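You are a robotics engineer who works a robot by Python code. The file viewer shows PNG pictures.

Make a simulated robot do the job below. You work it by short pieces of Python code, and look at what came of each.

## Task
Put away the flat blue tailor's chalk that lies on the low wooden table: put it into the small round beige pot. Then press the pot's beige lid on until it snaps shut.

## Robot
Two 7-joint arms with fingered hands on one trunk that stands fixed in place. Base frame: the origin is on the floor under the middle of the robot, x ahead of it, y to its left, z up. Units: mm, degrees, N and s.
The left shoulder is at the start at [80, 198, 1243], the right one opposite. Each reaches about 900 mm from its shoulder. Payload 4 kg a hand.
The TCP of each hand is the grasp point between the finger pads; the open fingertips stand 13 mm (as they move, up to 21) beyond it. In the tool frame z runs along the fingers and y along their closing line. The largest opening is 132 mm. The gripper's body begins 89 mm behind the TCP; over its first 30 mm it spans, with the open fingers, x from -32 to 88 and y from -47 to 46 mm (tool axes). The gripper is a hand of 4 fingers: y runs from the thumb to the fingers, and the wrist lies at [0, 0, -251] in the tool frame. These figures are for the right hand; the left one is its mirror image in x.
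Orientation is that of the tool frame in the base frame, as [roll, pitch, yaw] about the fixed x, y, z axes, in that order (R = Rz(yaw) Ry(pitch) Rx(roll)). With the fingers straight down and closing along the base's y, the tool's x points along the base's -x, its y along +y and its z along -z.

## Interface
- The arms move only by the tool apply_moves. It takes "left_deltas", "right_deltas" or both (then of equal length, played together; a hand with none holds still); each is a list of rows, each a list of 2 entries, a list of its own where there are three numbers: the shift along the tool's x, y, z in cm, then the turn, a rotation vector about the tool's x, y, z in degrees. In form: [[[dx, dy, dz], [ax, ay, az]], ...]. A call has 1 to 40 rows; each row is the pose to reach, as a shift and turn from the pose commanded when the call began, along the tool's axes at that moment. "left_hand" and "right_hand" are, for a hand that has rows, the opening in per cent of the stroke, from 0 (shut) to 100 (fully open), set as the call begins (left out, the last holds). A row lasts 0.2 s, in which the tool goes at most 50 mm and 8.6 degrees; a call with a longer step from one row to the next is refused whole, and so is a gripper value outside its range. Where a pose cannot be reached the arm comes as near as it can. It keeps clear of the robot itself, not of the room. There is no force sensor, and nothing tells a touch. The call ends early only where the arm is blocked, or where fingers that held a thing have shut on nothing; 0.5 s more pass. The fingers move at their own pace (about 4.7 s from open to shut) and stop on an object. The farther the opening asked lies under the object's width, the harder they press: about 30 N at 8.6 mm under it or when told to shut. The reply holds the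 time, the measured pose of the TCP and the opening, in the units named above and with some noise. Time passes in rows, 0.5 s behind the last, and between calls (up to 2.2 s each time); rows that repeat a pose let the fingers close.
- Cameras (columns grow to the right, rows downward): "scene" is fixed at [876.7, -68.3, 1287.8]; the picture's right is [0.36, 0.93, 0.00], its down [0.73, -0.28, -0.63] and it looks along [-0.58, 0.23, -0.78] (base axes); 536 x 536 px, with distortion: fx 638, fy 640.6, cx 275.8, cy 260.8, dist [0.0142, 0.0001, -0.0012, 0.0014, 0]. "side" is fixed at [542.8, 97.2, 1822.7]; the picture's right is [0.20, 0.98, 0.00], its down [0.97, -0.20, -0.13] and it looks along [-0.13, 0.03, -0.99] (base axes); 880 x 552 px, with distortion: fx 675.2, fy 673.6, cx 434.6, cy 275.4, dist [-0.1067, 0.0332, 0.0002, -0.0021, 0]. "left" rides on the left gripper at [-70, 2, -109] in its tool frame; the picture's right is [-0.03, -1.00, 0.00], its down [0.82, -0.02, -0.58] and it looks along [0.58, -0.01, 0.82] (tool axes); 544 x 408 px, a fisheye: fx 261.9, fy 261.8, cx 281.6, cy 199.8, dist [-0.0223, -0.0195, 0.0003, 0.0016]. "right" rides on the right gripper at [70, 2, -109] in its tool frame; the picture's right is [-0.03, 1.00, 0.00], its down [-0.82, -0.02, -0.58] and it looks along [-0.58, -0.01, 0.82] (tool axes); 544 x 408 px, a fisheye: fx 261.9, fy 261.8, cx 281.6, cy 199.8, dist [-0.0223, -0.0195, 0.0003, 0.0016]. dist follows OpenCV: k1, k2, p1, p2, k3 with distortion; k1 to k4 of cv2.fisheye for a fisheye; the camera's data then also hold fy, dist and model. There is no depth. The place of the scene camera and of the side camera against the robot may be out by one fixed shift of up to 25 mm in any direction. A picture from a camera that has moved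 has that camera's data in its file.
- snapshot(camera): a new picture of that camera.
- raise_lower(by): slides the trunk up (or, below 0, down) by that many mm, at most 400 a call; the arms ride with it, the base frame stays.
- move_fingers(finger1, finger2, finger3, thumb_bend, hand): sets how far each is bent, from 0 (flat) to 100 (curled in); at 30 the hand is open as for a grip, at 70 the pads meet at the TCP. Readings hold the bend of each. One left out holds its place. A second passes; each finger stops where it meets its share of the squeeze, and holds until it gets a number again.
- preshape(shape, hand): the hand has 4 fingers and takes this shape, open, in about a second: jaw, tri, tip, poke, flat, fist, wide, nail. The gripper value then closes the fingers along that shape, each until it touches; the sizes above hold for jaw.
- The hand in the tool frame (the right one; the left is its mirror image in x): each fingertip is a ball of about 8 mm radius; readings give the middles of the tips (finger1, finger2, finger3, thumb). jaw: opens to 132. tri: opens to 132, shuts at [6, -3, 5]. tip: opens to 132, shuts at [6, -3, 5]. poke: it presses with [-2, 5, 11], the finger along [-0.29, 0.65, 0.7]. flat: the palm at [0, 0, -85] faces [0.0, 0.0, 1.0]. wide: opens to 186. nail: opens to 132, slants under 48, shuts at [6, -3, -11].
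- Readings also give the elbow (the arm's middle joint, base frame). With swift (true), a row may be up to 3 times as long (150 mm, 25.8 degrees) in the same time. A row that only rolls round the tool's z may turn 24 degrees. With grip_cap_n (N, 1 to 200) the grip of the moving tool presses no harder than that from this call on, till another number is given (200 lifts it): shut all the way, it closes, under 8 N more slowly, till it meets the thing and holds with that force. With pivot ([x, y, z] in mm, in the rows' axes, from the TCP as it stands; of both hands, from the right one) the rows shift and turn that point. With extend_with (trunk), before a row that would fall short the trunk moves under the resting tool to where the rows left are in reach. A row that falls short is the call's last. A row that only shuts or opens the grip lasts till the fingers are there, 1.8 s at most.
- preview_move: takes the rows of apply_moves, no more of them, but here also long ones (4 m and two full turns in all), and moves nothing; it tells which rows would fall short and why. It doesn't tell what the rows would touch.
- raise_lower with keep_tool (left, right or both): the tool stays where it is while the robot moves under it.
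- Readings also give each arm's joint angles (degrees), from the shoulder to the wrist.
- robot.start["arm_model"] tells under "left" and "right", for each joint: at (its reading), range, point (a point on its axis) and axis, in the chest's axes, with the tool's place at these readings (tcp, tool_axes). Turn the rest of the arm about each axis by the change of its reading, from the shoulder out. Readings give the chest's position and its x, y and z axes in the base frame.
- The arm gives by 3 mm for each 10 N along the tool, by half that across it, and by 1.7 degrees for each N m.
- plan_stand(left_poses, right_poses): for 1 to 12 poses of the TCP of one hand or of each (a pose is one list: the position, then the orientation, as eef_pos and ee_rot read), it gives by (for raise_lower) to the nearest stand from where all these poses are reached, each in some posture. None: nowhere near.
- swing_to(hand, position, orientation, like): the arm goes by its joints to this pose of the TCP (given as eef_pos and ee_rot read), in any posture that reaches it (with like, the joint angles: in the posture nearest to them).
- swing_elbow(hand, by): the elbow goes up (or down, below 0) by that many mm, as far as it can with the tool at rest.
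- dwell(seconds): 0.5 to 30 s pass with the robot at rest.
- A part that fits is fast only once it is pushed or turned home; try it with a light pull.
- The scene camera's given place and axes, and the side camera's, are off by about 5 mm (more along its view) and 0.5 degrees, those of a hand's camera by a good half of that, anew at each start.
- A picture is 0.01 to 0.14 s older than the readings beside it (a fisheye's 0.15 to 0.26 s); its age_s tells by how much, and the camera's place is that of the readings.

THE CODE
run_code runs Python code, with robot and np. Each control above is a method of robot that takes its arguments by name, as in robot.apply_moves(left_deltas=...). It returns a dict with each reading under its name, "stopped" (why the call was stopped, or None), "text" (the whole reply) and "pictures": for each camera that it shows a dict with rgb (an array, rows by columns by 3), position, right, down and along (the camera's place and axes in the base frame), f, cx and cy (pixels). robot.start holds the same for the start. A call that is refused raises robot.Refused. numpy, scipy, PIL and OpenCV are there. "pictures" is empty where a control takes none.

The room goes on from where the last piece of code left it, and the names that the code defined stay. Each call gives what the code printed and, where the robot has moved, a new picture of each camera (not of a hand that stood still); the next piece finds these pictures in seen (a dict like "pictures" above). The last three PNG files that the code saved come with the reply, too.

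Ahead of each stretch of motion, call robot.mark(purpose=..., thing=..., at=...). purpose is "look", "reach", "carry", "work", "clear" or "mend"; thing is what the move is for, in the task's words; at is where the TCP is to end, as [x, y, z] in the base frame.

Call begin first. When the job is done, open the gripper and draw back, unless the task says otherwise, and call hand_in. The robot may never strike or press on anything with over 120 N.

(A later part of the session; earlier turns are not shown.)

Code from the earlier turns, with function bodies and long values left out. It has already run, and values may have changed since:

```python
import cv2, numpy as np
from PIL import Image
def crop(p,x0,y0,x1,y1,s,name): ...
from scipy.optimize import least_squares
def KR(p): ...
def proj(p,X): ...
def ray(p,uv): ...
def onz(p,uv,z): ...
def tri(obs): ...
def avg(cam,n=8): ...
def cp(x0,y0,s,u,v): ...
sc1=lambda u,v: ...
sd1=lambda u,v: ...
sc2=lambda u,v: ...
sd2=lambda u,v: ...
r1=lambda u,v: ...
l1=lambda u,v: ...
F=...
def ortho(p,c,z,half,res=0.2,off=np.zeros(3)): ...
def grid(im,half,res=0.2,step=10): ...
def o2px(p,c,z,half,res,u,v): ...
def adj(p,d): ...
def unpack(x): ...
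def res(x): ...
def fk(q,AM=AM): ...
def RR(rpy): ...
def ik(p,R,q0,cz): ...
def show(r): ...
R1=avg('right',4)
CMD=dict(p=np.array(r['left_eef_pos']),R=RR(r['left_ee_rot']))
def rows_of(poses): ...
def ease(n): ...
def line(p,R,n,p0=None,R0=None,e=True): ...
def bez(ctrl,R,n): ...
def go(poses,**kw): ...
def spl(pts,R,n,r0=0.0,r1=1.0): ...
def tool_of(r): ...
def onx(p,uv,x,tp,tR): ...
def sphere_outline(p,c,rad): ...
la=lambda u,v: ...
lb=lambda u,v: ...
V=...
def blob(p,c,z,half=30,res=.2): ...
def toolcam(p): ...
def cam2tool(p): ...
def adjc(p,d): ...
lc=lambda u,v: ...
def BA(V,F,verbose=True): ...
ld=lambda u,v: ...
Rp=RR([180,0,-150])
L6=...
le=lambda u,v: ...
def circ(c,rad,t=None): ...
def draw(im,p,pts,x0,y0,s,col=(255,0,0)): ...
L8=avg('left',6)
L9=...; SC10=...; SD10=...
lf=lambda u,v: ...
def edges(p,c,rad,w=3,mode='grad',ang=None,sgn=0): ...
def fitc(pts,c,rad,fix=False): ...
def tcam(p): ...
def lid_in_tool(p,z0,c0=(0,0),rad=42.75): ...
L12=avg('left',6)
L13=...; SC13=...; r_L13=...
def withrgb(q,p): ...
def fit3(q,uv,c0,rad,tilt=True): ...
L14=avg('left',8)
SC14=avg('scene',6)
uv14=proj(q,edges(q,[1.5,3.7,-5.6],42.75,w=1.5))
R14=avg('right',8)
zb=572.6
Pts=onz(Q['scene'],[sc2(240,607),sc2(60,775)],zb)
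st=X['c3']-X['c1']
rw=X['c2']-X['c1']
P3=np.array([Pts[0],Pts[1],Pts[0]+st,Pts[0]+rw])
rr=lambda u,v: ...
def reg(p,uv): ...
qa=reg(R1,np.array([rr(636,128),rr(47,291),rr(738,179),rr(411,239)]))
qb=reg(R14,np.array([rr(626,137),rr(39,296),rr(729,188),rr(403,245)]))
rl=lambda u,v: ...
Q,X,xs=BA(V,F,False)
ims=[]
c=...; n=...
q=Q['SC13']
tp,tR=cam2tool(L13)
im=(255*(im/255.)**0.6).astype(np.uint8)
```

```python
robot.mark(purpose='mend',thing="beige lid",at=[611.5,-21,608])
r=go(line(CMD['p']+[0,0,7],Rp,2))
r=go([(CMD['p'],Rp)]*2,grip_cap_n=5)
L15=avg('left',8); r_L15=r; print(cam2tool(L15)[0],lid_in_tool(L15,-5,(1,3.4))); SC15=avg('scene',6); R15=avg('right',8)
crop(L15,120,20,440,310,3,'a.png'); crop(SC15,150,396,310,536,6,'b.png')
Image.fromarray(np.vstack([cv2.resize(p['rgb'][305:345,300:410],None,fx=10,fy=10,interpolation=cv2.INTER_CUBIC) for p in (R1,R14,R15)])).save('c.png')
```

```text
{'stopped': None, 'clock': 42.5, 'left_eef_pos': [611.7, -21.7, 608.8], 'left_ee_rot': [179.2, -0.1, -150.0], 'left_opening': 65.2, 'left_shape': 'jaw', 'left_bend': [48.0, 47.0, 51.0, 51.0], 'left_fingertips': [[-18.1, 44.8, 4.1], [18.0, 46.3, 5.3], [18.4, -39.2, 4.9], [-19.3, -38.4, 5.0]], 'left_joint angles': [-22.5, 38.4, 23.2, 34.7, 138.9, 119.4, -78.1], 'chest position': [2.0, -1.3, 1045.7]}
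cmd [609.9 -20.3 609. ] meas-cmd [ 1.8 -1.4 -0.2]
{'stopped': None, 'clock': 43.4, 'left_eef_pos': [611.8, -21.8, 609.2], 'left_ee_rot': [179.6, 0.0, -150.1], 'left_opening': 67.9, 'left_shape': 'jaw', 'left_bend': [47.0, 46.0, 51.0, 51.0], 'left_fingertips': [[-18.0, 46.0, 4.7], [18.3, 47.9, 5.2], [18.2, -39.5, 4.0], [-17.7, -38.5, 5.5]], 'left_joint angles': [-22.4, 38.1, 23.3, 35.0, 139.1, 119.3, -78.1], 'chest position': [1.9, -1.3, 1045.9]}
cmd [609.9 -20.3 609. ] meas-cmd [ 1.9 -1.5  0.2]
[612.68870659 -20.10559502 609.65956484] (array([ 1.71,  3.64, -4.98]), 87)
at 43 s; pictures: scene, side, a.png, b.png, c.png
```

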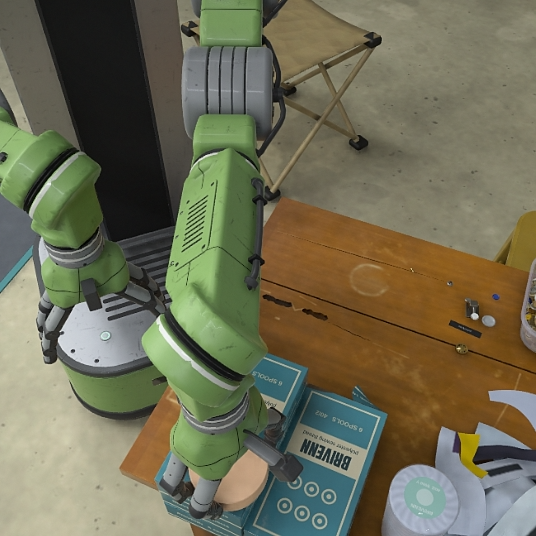

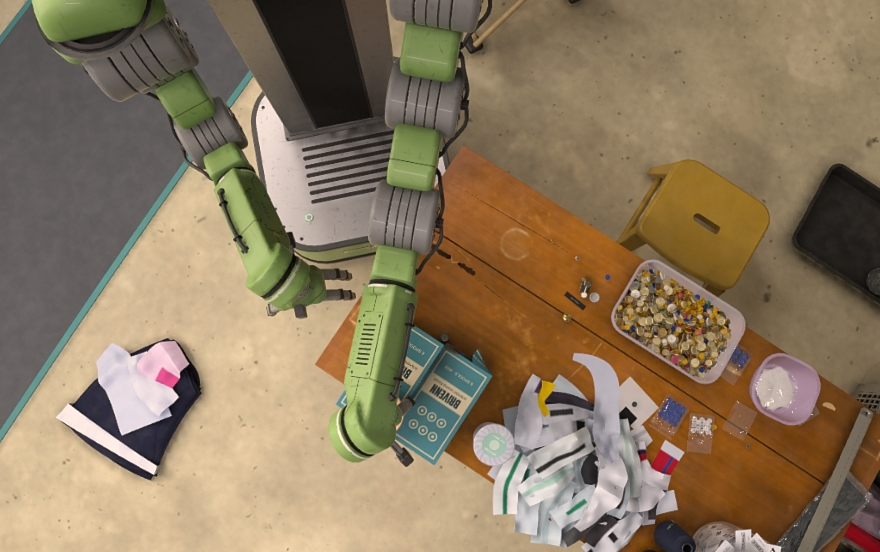

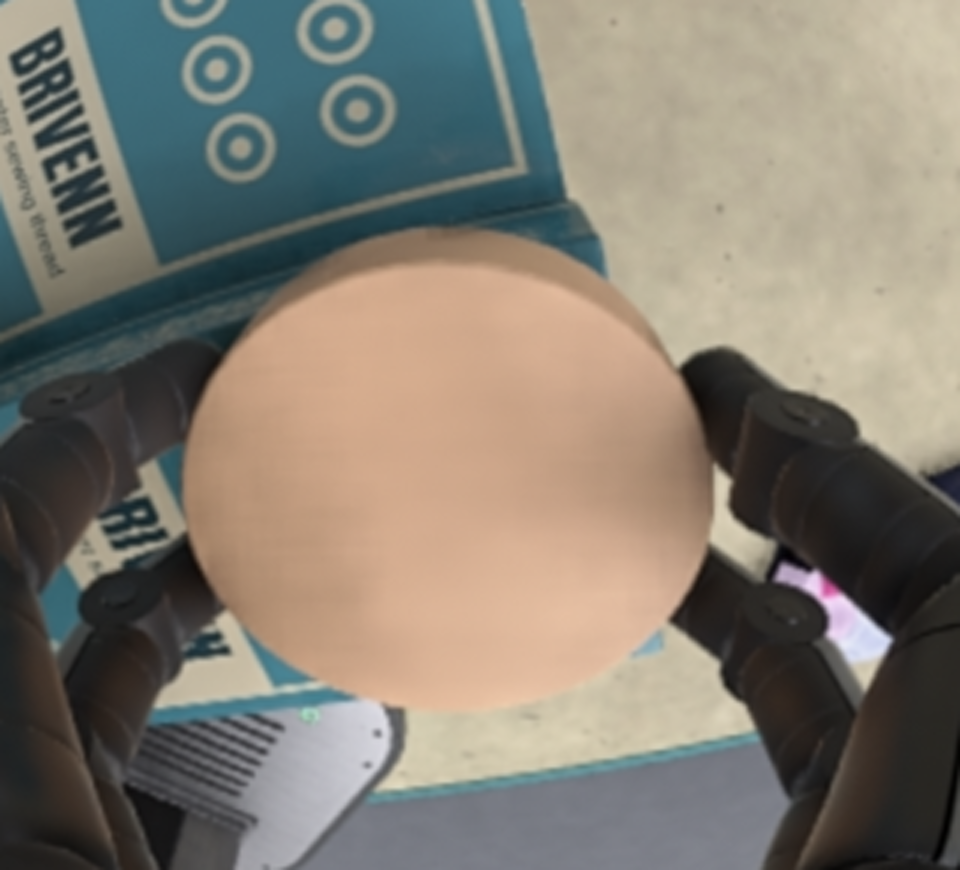

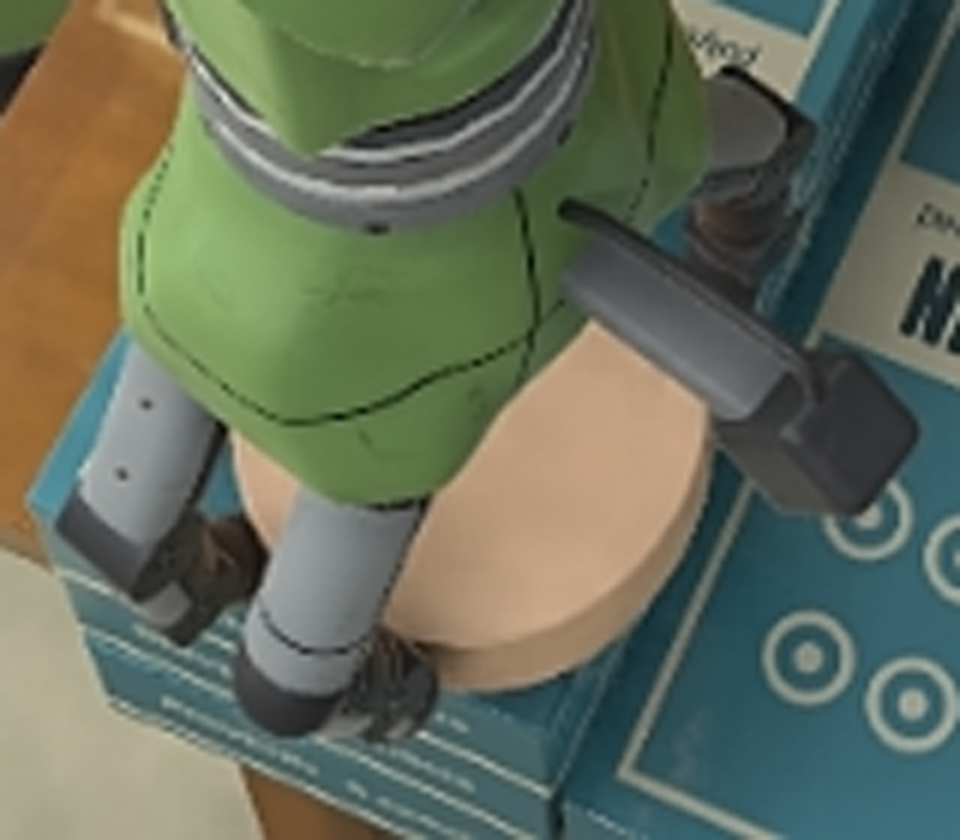

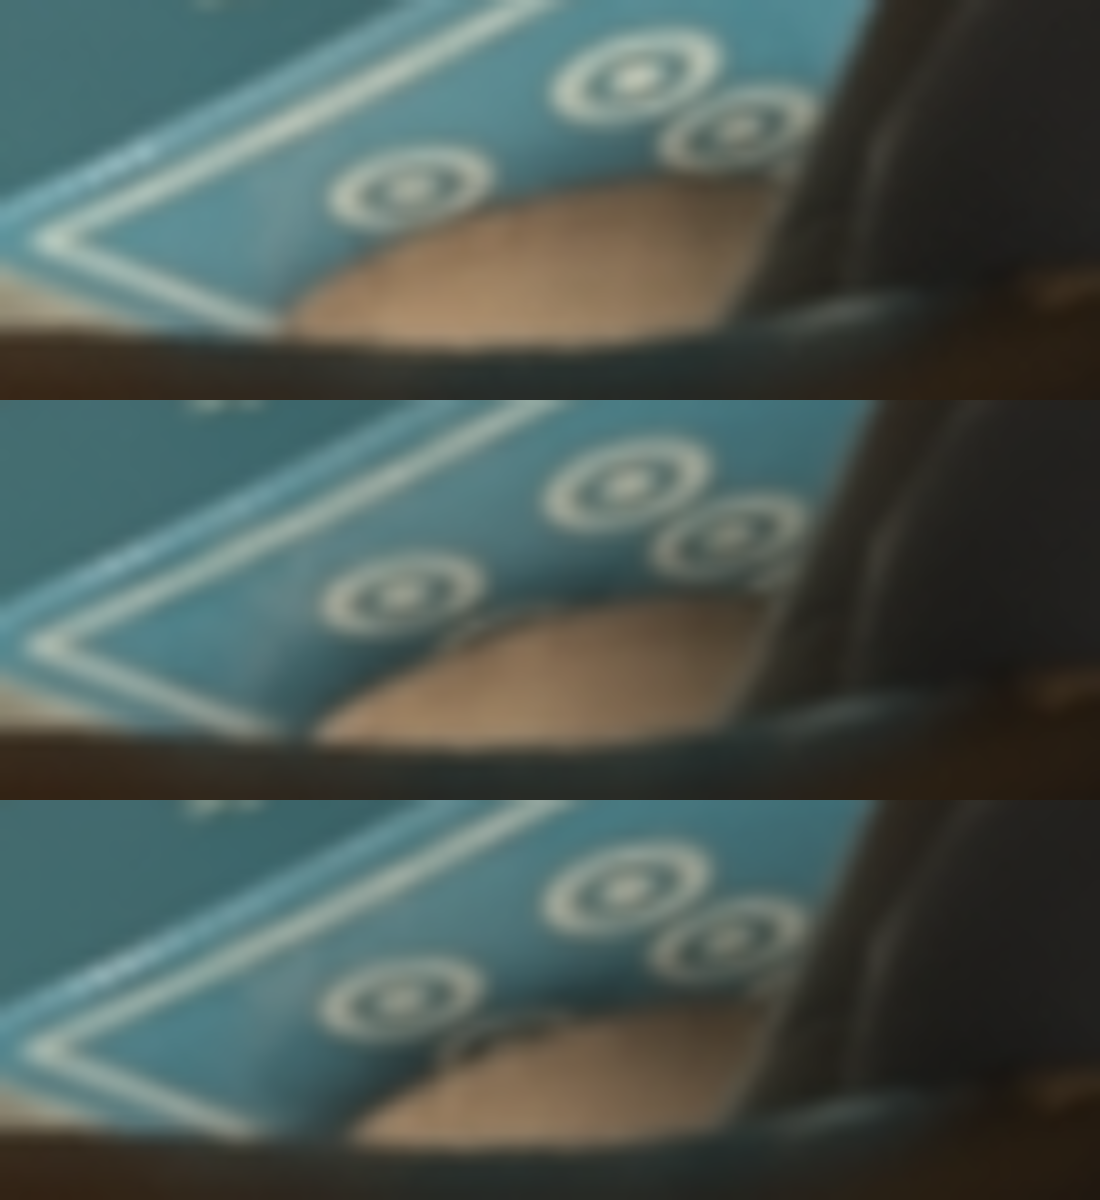

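```python
V['L15']=('left',L15)
F['c1']['L15']=lf(240,148);F['c2']['L15']=lf(358,110);F['c3']['L15']=lf(216,70);F['c4']['L15']=lf(334,30)
Q,X,xs=BA(V,F,False)
for k,p in [('SC10',SC10),('SC13',SC13),('SC14',SC14),('SC15',SC15)]: Q[k]=withrgb(Q['scene'],p)
Q['SD10']=withrgb(Q['side'],SD10)
obs=[]
for v in ['L6','L8','L9','SC10','SD10']:
    uv=proj(Q[v],edges(Q[v],[608.4,-18.2,598.4],38.4,w=2,mode='peak')); obs.append((Q[v],uv))
    print(v,fit3(Q[v],uv,[608.4,-18.2,598.4],38.2))
def fitm(obs,c0,rad):
    D=[(q['position'],ray(q,uv)) for q,uv in obs]
    def f(x):
        n=np.array([x[3],x[4],1.]);r=[]
        for o,d in D:
            s=((x[:3]-o)@n)/(d@n); r.append(np.linalg.norm(o+d*s[:,None]-x[:3],axis=1)-x[5])
        return np.concatenate(r)
    s=least_squares(f,np.r_[c0,0,0,rad],loss='cauchy',f_scale=.25,x_scale=[1,1,1,.02,.02,1])
    return s.x[:3].round(2),np.degrees(s.x[3:5]).round(2),s.x[5].round(2),int((abs(s.fun)<.4).sum()),len(s.fun)
print('rim',fitm(obs,[608.4,-18.2,598.4],38.2))
q=tcam(L15);uv15=proj(q,edges(q,[1.7,3.6,-5],42.75,w=1.5)); print('lid15',fit3(Q['L15'],uv15,[608,-18,613],42.75))
ims=[]
for v in ['L8','L9','L13','SC10','right','R1']:
    im=ortho(Q[v],[608.4,-18.2],572.6,55,.2)
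    for t in np.linspace(0,6.283,60): cv2.circle(im,(int((55+37.5*np.cos(t))*5),int((55+37.5*np.sin(t))*5)),1,(0,255,0),-1)
    ims.append(im)
Image.fromarray(np.vstack([np.hstack(ims[:3]),np.hstack(ims[3:])])).save('a.png')
```

```text
L6 (array([609.03, -17.73, 599.4 ]), array([ 0.72, -1.98]), 66)
L8 (array([610.53, -17.59, 601.87]), array([-1.53, -1.89]), 50)
L9 (array([609.63, -18.01, 601.01]), array([ 0.32, -0.89]), 78)
SC10 (array([608.45, -17.71, 597.63]), array([-0.14, -0.29]), 111)
SD10 (array([608.3 , -17.18, 609.63]), array([-5.21, -5.29]), 87)
rim (array([609.07, -17.93, 599.72]), array([-0.28,  0.76]), np.float64(38.26), 333, 521)
lid15 (array([608.87, -17.43, 615.13]), array([-0.55, -0.59]), 88)
at 43 s; pictures: a.png
```

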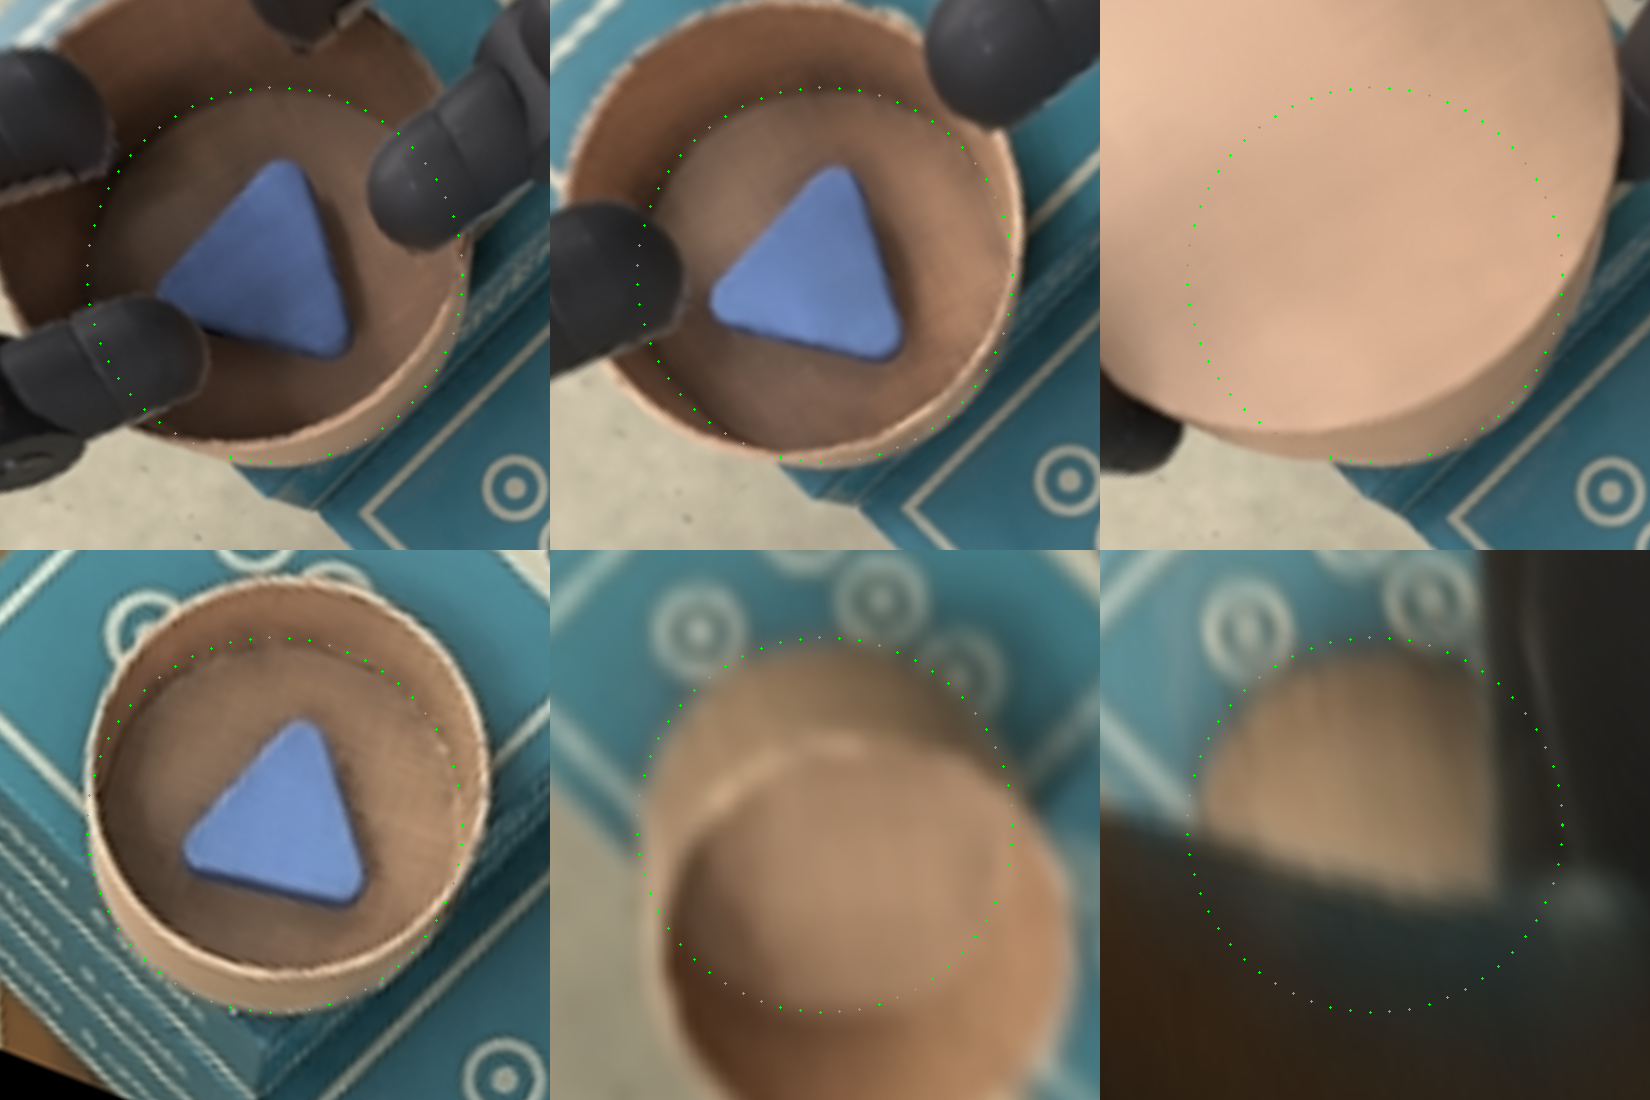

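```python
Pts=onz(Q['scene'],[sc2(240,607),sc2(60,775)],zb)
P3=np.array([Pts[0],Pts[1],Pts[0]+st,Pts[0]+rw])
Q['R1r']=reg(R1,np.array([rr(636,128),rr(47,291),rr(738,179),rr(411,239)]))
Q['R14']=reg(R14,np.array([rr(626,137),rr(39,296),rr(729,188),rr(403,245)]))
Q['R15']=reg(R15,np.array([rr(626,141),rr(38,301),rr(729,192),rr(402,250)]))
ims=[]
for v in ['R1r','L13','SC13','R14','L14','SC14','R15','L15','SC15']:
    im=ortho(Q[v],[609.2,-17.5],572.6,55,.25); im=(255*(im/255.)**.7).astype(np.uint8)
    for t in np.linspace(0,6.283,60): cv2.circle(im,(int((55+37.3*np.cos(t))*4),int((55+37.3*np.sin(t))*4)),1,(0,255,0),-1)
    ims.append(im)
Image.fromarray(np.vstack([np.hstack(ims[:3]),np.hstack(ims[3:6]),np.hstack(ims[6:])])).save('a.png')
def base_edge(p):
    im=p['rgb'].astype(float); s=im[...,0]-im[...,2]; s=s/(im.sum(2)+1); out=[]
    for u in range(330,376):
        col=s[312:335,u]
        k=np.nonzero((col[:-1]<0.04)&(col[1:]>=0.04))[0]
        if len(k) and col[k[-1]+1:].max()>0.1: k=k[-1]; out.append([u,312+k+(0.04-col[k])/(col[k+1]-col[k])])
    return np.array(out)
for v in ['R1r','R14','R15']:
    uv=base_edge(Q[v]); print(v,len(uv),uv[::5].round(1).tolist())
    for z in (572.6,574,576,578):
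        pts=onz(Q[v],uv,z); s=least_squares(lambda x:np.hypot(pts[:,0]-x[0],pts[:,1]-x[1])-36.5,[609,-17]); print('   ',z,s.x.round(1),s.fun.std().round(2))
```

```text
[-1.2  -0.23  0.97  0.08 -0.04 -0.11] [ 0.7  0.1 -1.4 -0.  -0.1  0.2  0.8 -0.2]
[-1.53  0.84  1.23  0.08 -0.09  0.13] [ 1.1 -0.1 -1.3  0.2 -0.2 -0.2  0.5  0.1]
[-1.63  0.95  1.    0.11 -0.03  0.14] [ 1.  -0.1 -1.4  0.2 -0.3 -0.1  0.7 -0.1]
R1r 43 [[333.0, 332.2], [338.0, 329.3], [343.0, 326.4], [348.0, 325.1], [353.0, 324.4], [358.0, 323.4], [363.0, 322.6], [368.0, 321.0], [373.0, 321.8]]
    572.6 [609.9 -17.3] 1.14
    574 [607.1 -18. ] 1.12
    576 [603.1 -19.1] 1.1
    578 [599.  -20.2] 1.07
R14 38 [[338.0, 332.5], [343.0, 329.9], [348.0, 327.3], [353.0, 326.0], [358.0, 325.3], [363.0, 324.6], [368.0, 323.8], [373.0, 323.8]]
    572.6 [613.8 -13.1] 0.86
    574 [610.9 -13.9] 0.86
    576 [606.8 -15. ] 0.87
    578 [602.7 -16.2] 0.88
R15 35 [[341.0, 332.7], [346.0, 329.2], [351.0, 327.6], [356.0, 326.4], [361.0, 325.8], [366.0, 325.0], [371.0, 324.5]]
    572.6 [614.9 -11.8] 0.91
    574 [612.  -12.6] 0.91
    576 [607.9 -13.8] 0.9
    578 [603.8 -15.1] 0.89
at 43 s; pictures: a.png
```

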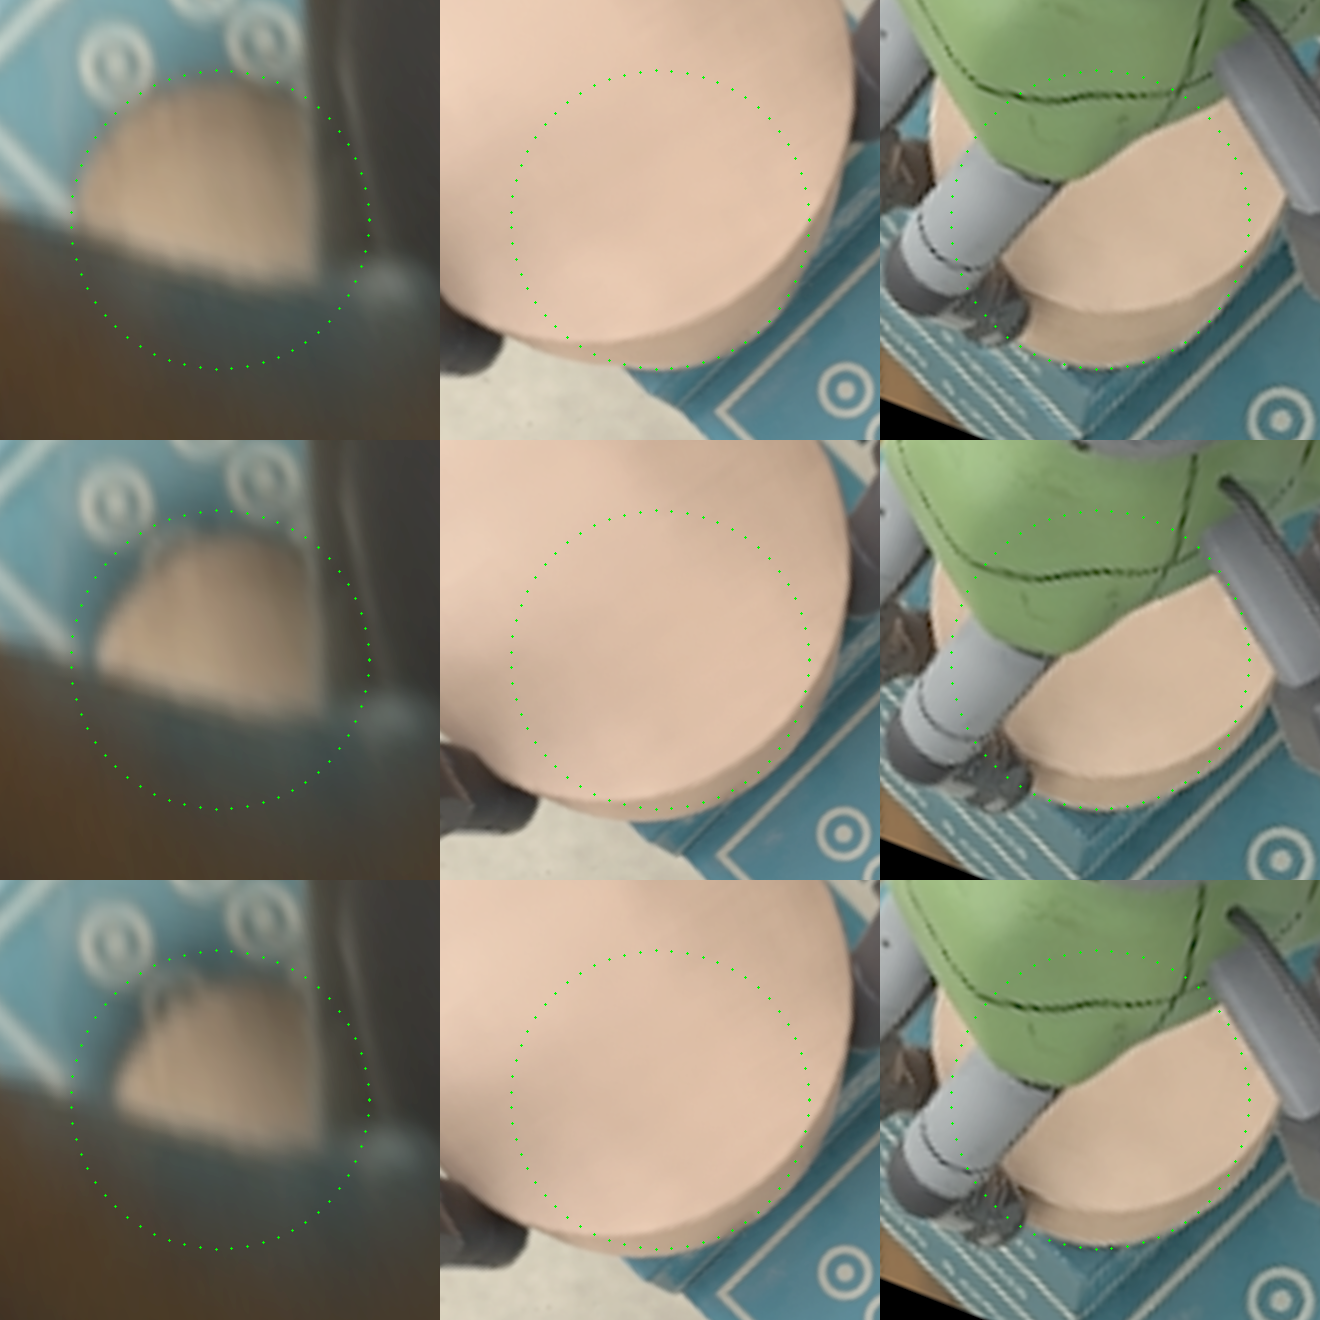

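```python
robot.mark(purpose='mend',thing="beige lid",at=[611.5,-21,614])
r=go(line(CMD['p']+[0,0,6.5],Rp,4))
L16=avg('left',8); r_L16=r; print(cam2tool(L16)[0],lid_in_tool(L16,-5,(1,3.4))); SC16=avg('scene',6); R16=avg('right',8)
crop(L16,120,20,440,310,3,'a.png'); crop(SC16,150,396,310,536,6,'b.png')
Image.fromarray(np.vstack([cv2.resize(p['rgb'][305:345,300:410],None,fx=10,fy=10,interpolation=cv2.INTER_CUBIC) for p in (R1,R15,R16)])).save('c.png')
```

```text
{'stopped': None, 'clock': 44.6, 'left_eef_pos': [612.0, -20.9, 615.1], 'left_ee_rot': [179.8, -0.1, -149.9], 'left_opening': 69.4, 'left_shape': 'jaw', 'left_bend': [47.0, 46.0, 50.0, 51.0], 'left_fingertips': [[-18.0, 46.7, 4.8], [18.3, 47.9, 5.2], [18.1, -40.8, 4.8], [-19.6, -40.1, 5.9]], 'left_joint angles': [-22.4, 37.2, 24.7, 35.6, 138.6, 120.6, -78.8], 'chest position': [2.4, -1.3, 1045.9]}
cmd [609.9 -20.3 615.5] meas-cmd [ 2.1 -0.6 -0.4]
[610.38403092 -20.7448848  614.55352624] (array([ 1.5 ,  3.32, -4.81]), 91)
at 45 s; pictures: scene, left, side, a.png, b.png, c.png
```

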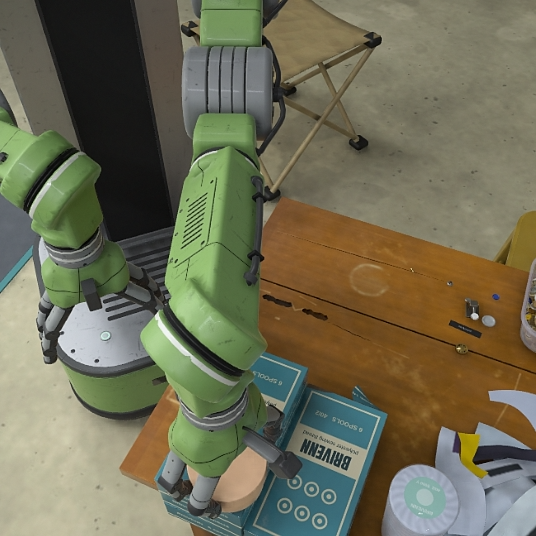

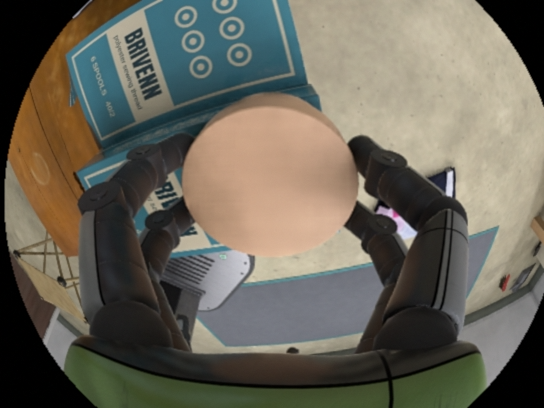

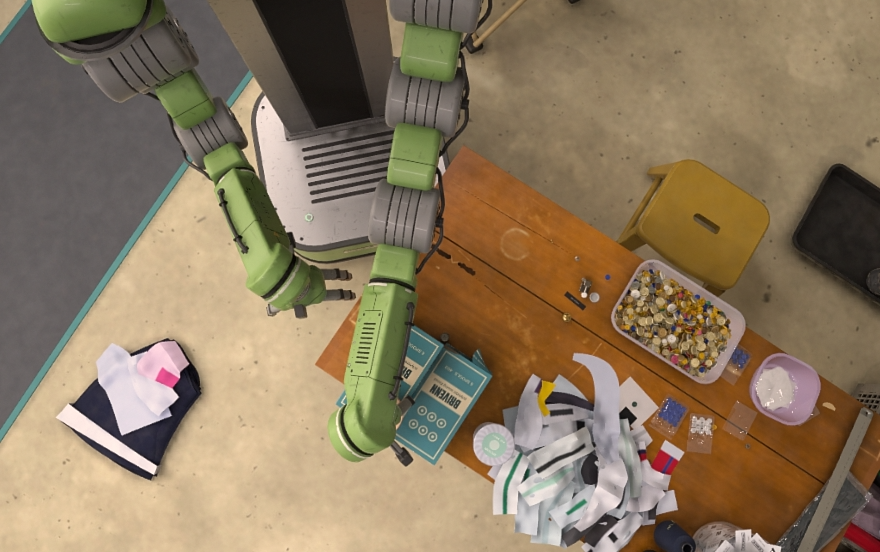

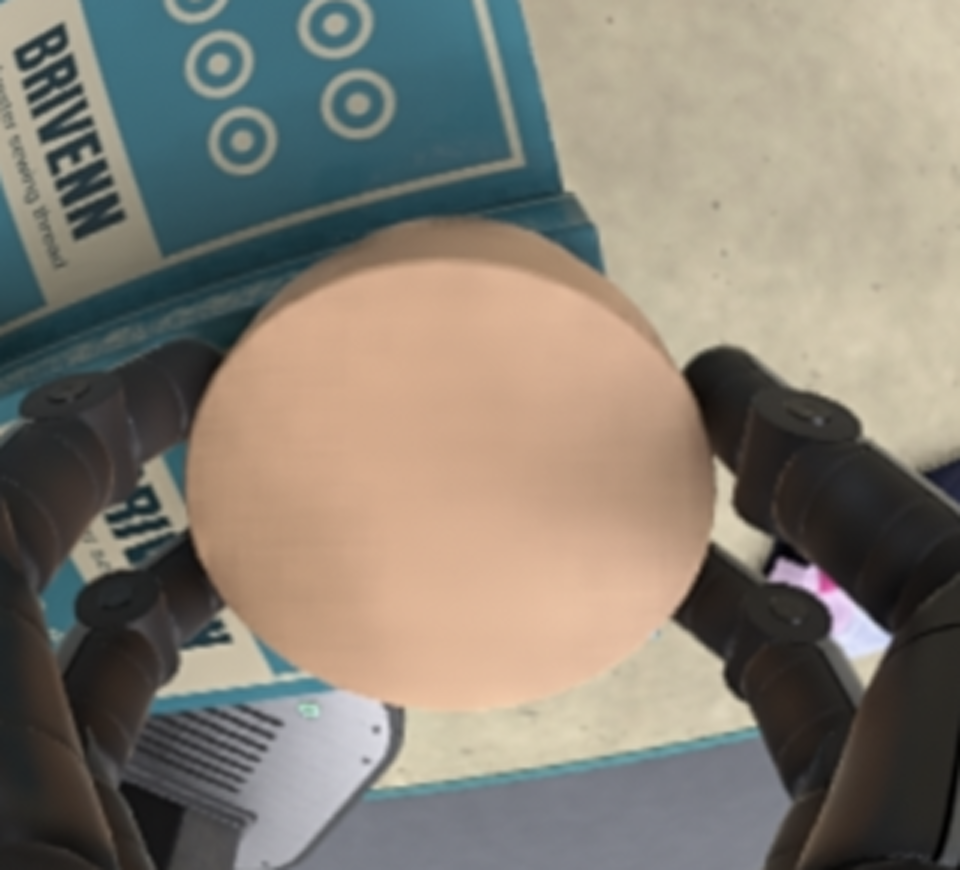

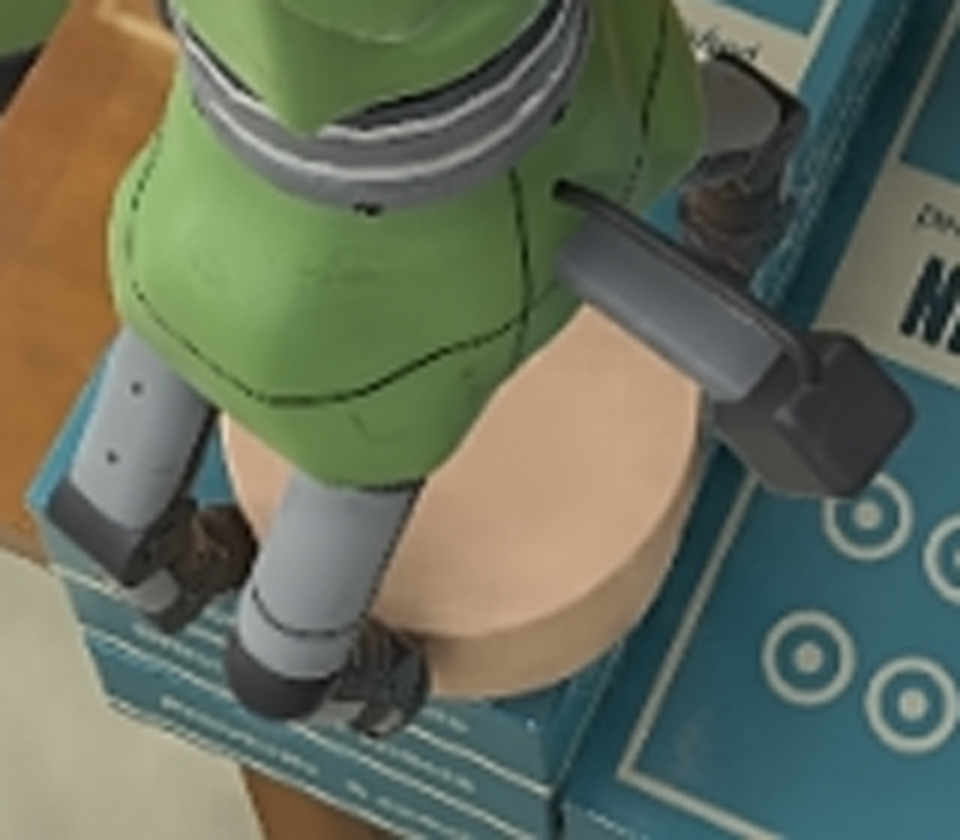

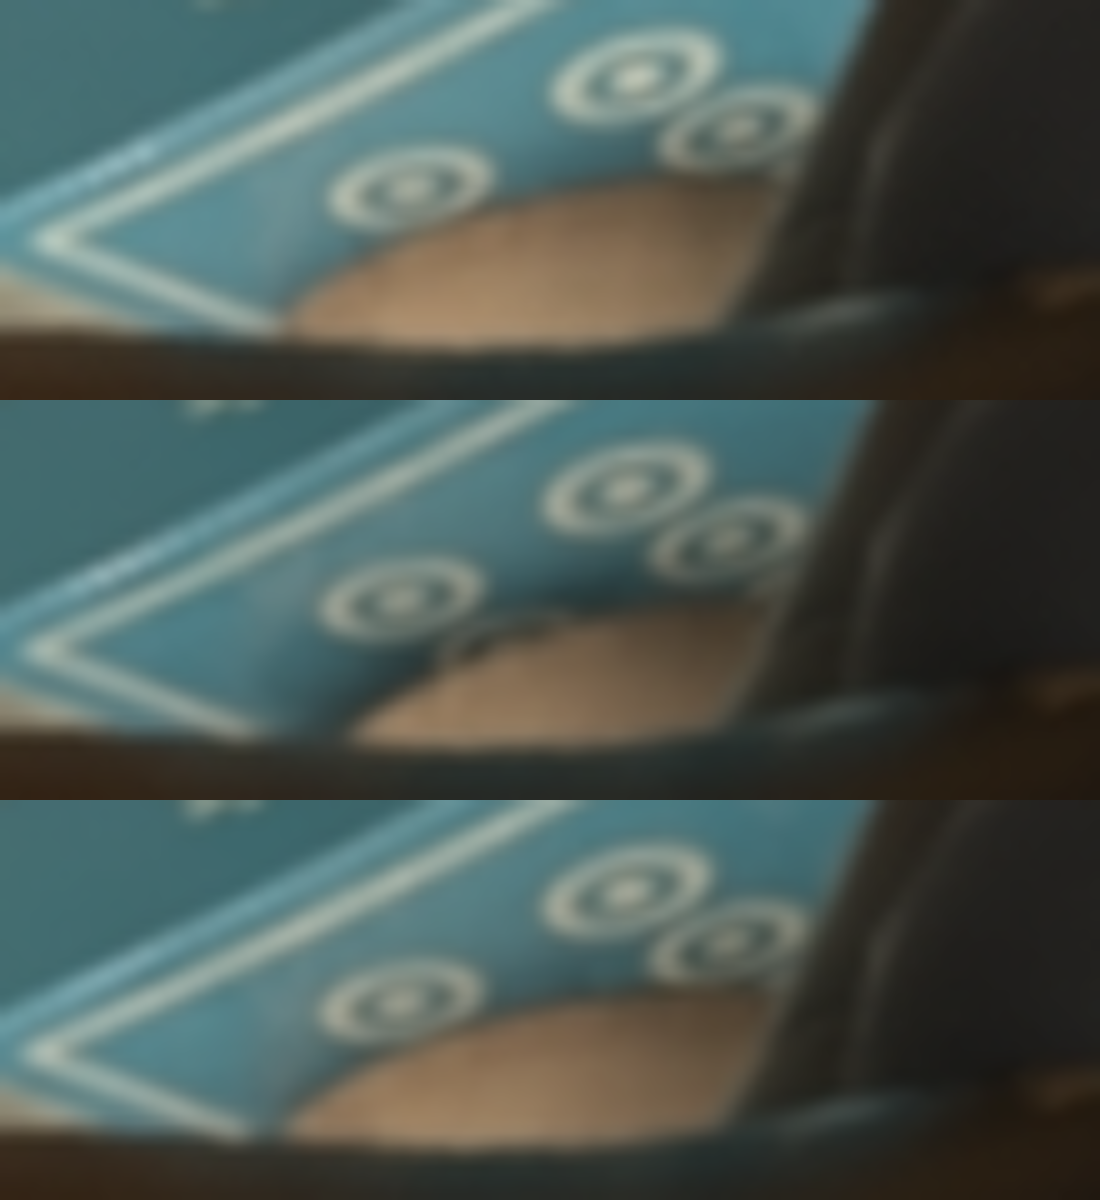

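```python
def ringc(p,uv0,z=528.6):
    # centre of a printed ring, by its light pixels in a top view
    q=adjc(p,xs[12:18]); c=onz(q,uv0,z)[0]
    for it in range(3):
        im=ortho(q,c,z,5,.1)[...,0].astype(float); g=(np.arange(100)+.5)*.1-5; Y,Xg=np.meshgrid(g,g)
        w=np.clip(im-0.5*(im[np.hypot(Xg,Y)<4.8].min()+im[np.hypot(Xg,Y)<4.8].max()),0,None)*(np.hypot(Xg,Y)<4.8)
        c=c+[(w*Xg).sum()/w.sum(),(w*Y).sum()/w.sum(),0]
    return proj(q,c)[0]
def addview(n,p):
    V[n]=('left',p); q=adjc(p,xs[12:18])
    for k in ['c1','c2','c3','c4']:
        uv=proj(q,X[k])[0]
        if uv[1]>6: F[k][n]=ringc(p,uv)
for n,p in [('L6',L6),('L8',L8),('L9',L9),('L13',L13),('L14',L14),('L15',L15),('L16',L16)]:
    old=F['c1'].get(n); addview(n,p); print(n,old,F['c1'][n].round(2))
Q,X,xs=BA(V,F,False)
for k,p in [('SC10',SC10),('SC13',SC13),('SC14',SC14),('SC15',SC15),('SC16',SC16)]: Q[k]=withrgb(Q['scene'],p)
def lidw(n,c0=[1.5,3.4,-5],w=1.5):
    q=tcam(V[n][1]);uv=proj(q,edges(q,c0,42.75,w=w)); tp,tR=cam2tool(V[n][1]); c=tp+tR@np.array(c0)
    return fit3(Q[n],uv,c,42.75),fit3(Q[n],uv,c,42.75,False)
for n in ['13','14','15','16']:
    a,b=lidw('L'+n); print(n,a,b[0],'scene',fitc(edges(Q['SC'+n],b[0],42.5,w=3,sgn=-1),b[0],42.5))
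obs=[(Q[v],proj(Q[v],edges(Q[v],[608.9,-17.9,599.5],38.3,w=2,mode='peak'))) for v in ['L6','L8','L9','SC10']]
print('rim',fitm(obs,[608.4,-18.2,598.4],38.2))
Q['R16']=reg(R16,np.array([rr(626,143),rr(38,303),rr(729,194),rr(402,252)]))
ims=[]
for v in ['R1r','L13','SC13','R16','L16','SC16']:
    if v=='R1r': Q[v]=reg(R1,np.array([rr(636,128),rr(47,291),rr(738,179),rr(411,239)]))
    im=ortho(Q[v],[609.2,-17.5],572.6,55,.2); im=(255*(im/255.)**.7).astype(np.uint8)
    for t in np.linspace(0,6.283,60): cv2.circle(im,(int((55+37.3*np.cos(t))*5),int((55+37.3*np.sin(t))*5)),1,(0,255,0),-1)
    ims.append(im)
Image.fromarray(np.vstack([np.hstack(ims[:3]),np.hstack(ims[3:6])])).save('a.png')
q=tcam(L13)
for n,uv,x in [('dip1',(144.6,152),-26),('dipT',(385.6,158.6),-26),('dip2',lc(150,598),10),('dip3',lc(1255,625),10)]: print(n,onx(q,uv,x,np.zeros(3),np.eye(3)).round(1))
```

```text
L6 [213.625  60.625] [213.44  60.68]
L8 [203.375  66.625] [203.3   66.85]
L9 [220.33333333  58.33333333] [220.07  58.13]
L13 [203.875  65.625] [203.59  65.35]
L14 [199.33333333  69.66666667] [199.2   69.46]
L15 [199.66666667  69.        ] [199.7   68.75]
L16 None [200.25  66.47]
13 (array([608.22, -18.32, 628.86]), array([-0.96,  0.17]), 84) [608.38 -18.51 628.59] scene (array([608.05, -17.88,  42.71]), 53)
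14 (array([609.59, -18.28, 613.43]), array([-0.38, -1.76]), 80) [609.25 -17.98 612.76] scene (array([609.17, -17.84,  42.23]), 48)
15 (array([608.66, -17.45, 615.15]), array([-0.5 , -0.65]), 87) [608.54 -17.42 614.78] scene (array([608.37, -17.39,  42.37]), 48)
16 (array([608.07, -18.7 , 619.34]), array([-0.44, -0.15]), 78) [608.   -18.77 619.07] scene (array([607.36, -18.15,  42.65]), 54)
rim (array([609.53, -17.79, 601.02]), array([0.34, 0.09]), np.float64(38.02), 276, 397)
[-1.62  0.5   1.32  0.08 -0.08  0.06] [ 1.   0.  -1.5  0.2 -0.1 -0.1  0.7 -0.1]
[-1.19 -0.27  0.88  0.08 -0.02 -0.12] [ 0.7  0.1 -1.4 -0.1 -0.1  0.2  0.8 -0.2]
dip1 [-26.   56.3 -14.2]
dipT [-26.  -43.8 -16.6]
dip2 [ 10.   57.1 -15.1]
dip3 [ 10.  -51.3 -15.2]
at 45 s; pictures: a.png
```

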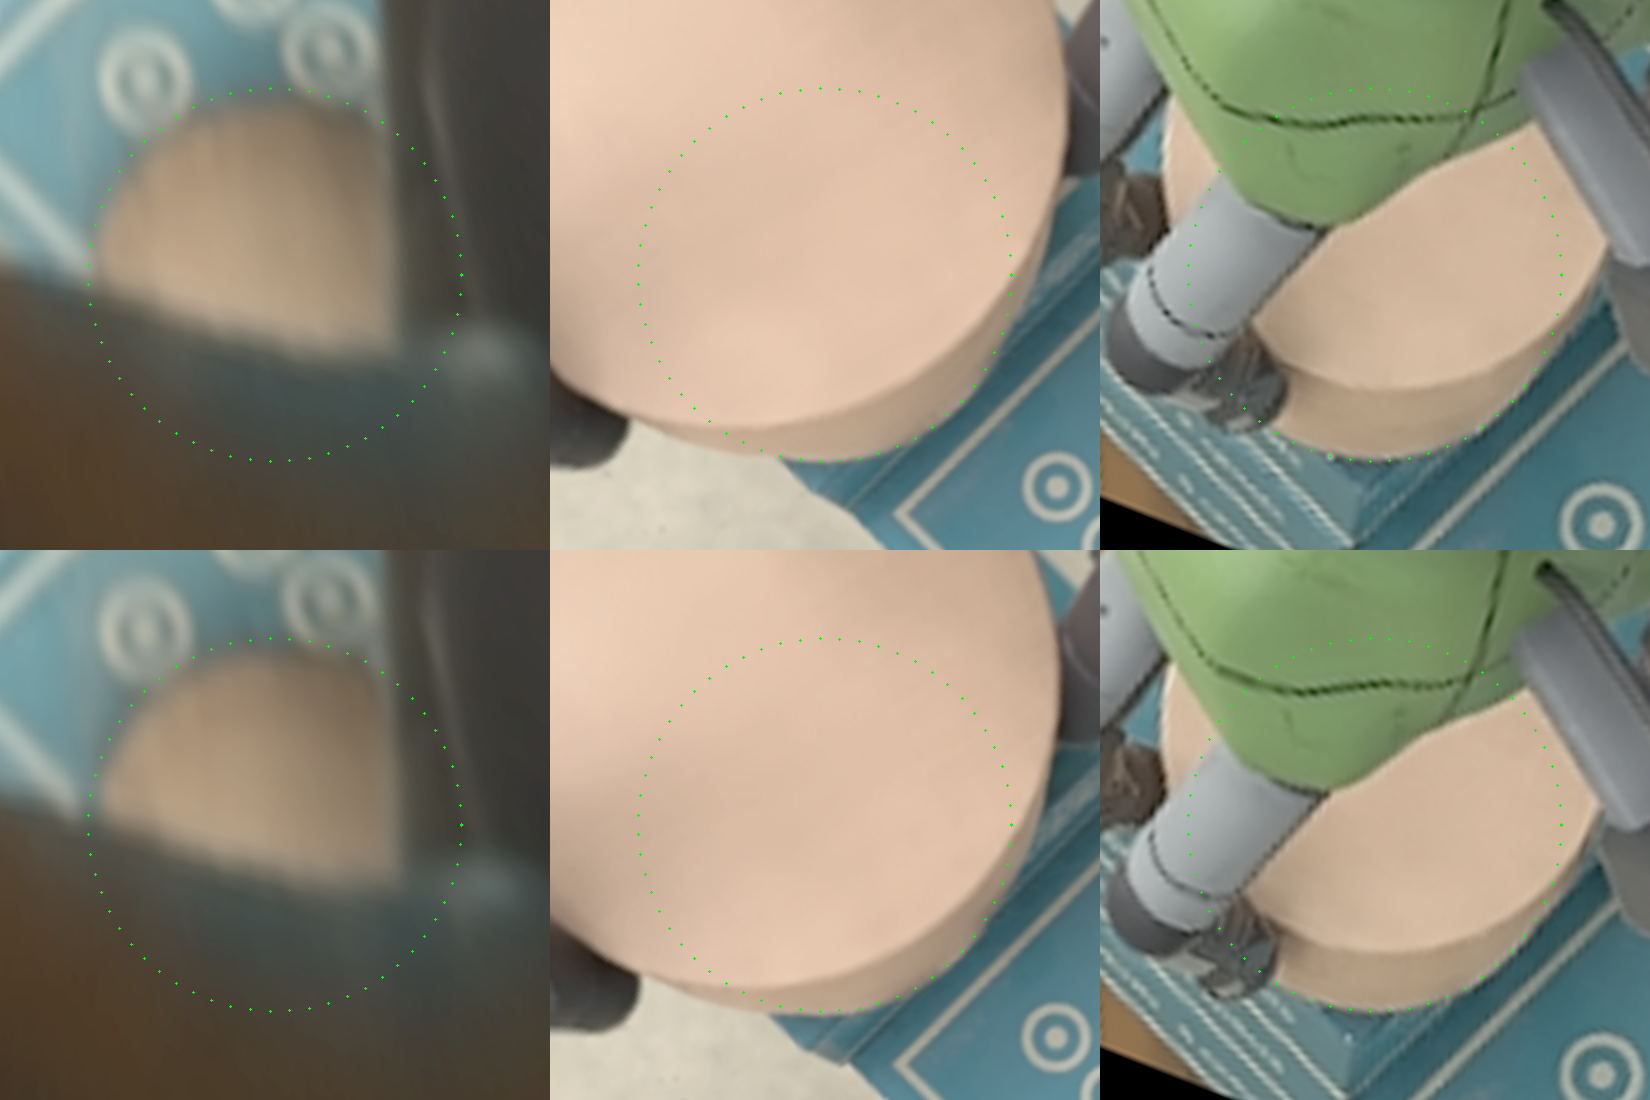

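```python
def look(n,c0=[1.5,3.4,-5],w=1.5):
    L=avg('left',8);SC=avg('scene',6);Rr=avg('right',8); addview('L'+n,L)
    global Q,X,xs
    Q,X,xs=BA(V,F,False); Q['SC'+n]=withrgb(Q['scene'],SC)
    ct,k=lid_in_tool(L,c0[2],c0[:2]); print('lid in tool',ct,k)
    a,b=lidw('L'+n,ct,w); print('lid',a,b[0],'scene',fitc(edges(Q['SC'+n],b[0],42.5,w=3,sgn=-1),b[0],42.5))
    crop(L,120,20,440,310,3,'a.png'); crop(SC,150,396,310,536,6,'b.png')
    Image.fromarray(np.vstack([cv2.resize(p['rgb'][305:345,300:410],None,fx=10,fy=10,interpolation=cv2.INTER_CUBIC) for p in (R16,Rr)])).save('c.png')
    return L,SC,Rr
robot.mark(purpose='carry',thing="beige lid",at=[613,-19.5,607])
p0=CMD['p'].copy()
r=go([(p0+d,Rp) for d in ([0.9,.6,0],[1.5,1.0,-.3],[1.5,1.0,-1.5],[1.5,1.0,-3.3],[1.5,1.0,-5.3],[1.5,1.0,-7.2],[1.5,1.0,-8.5])],grip_cap_n=2.5)
L17,SC17,R17=look('17')
```

```text
{'stopped': None, 'clock': 46.5, 'left_eef_pos': [614.3, -20.5, 606.2], 'left_ee_rot': [179.8, -0.1, -149.9], 'left_opening': 71.0, 'left_shape': 'jaw', 'left_bend': [47.0, 45.0, 50.0, 50.0], 'left_fingertips': [[-18.0, 46.7, 4.8], [17.9, 50.0, 5.6], [18.5, -42.6, 4.8], [-18.2, -40.9, 5.0]], 'left_joint angles': [-22.2, 38.3, 22.6, 35.0, 139.9, 118.3, -77.7], 'chest position': [2.4, -1.3, 1045.9]}
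cmd [611.4 -19.3 607. ] meas-cmd [ 2.9 -1.2 -0.8]
lid in tool [ 1.87  2.96 -4.83] 85
lid (array([609.8 , -18.31, 611.13]), array([-0.7 , -0.05]), 91) [609.9  -18.38 610.86] scene (array([609.67, -17.57,  42.4 ]), 58)
at 46 s; pictures: scene, left, side, a.png, b.png, c.png
```

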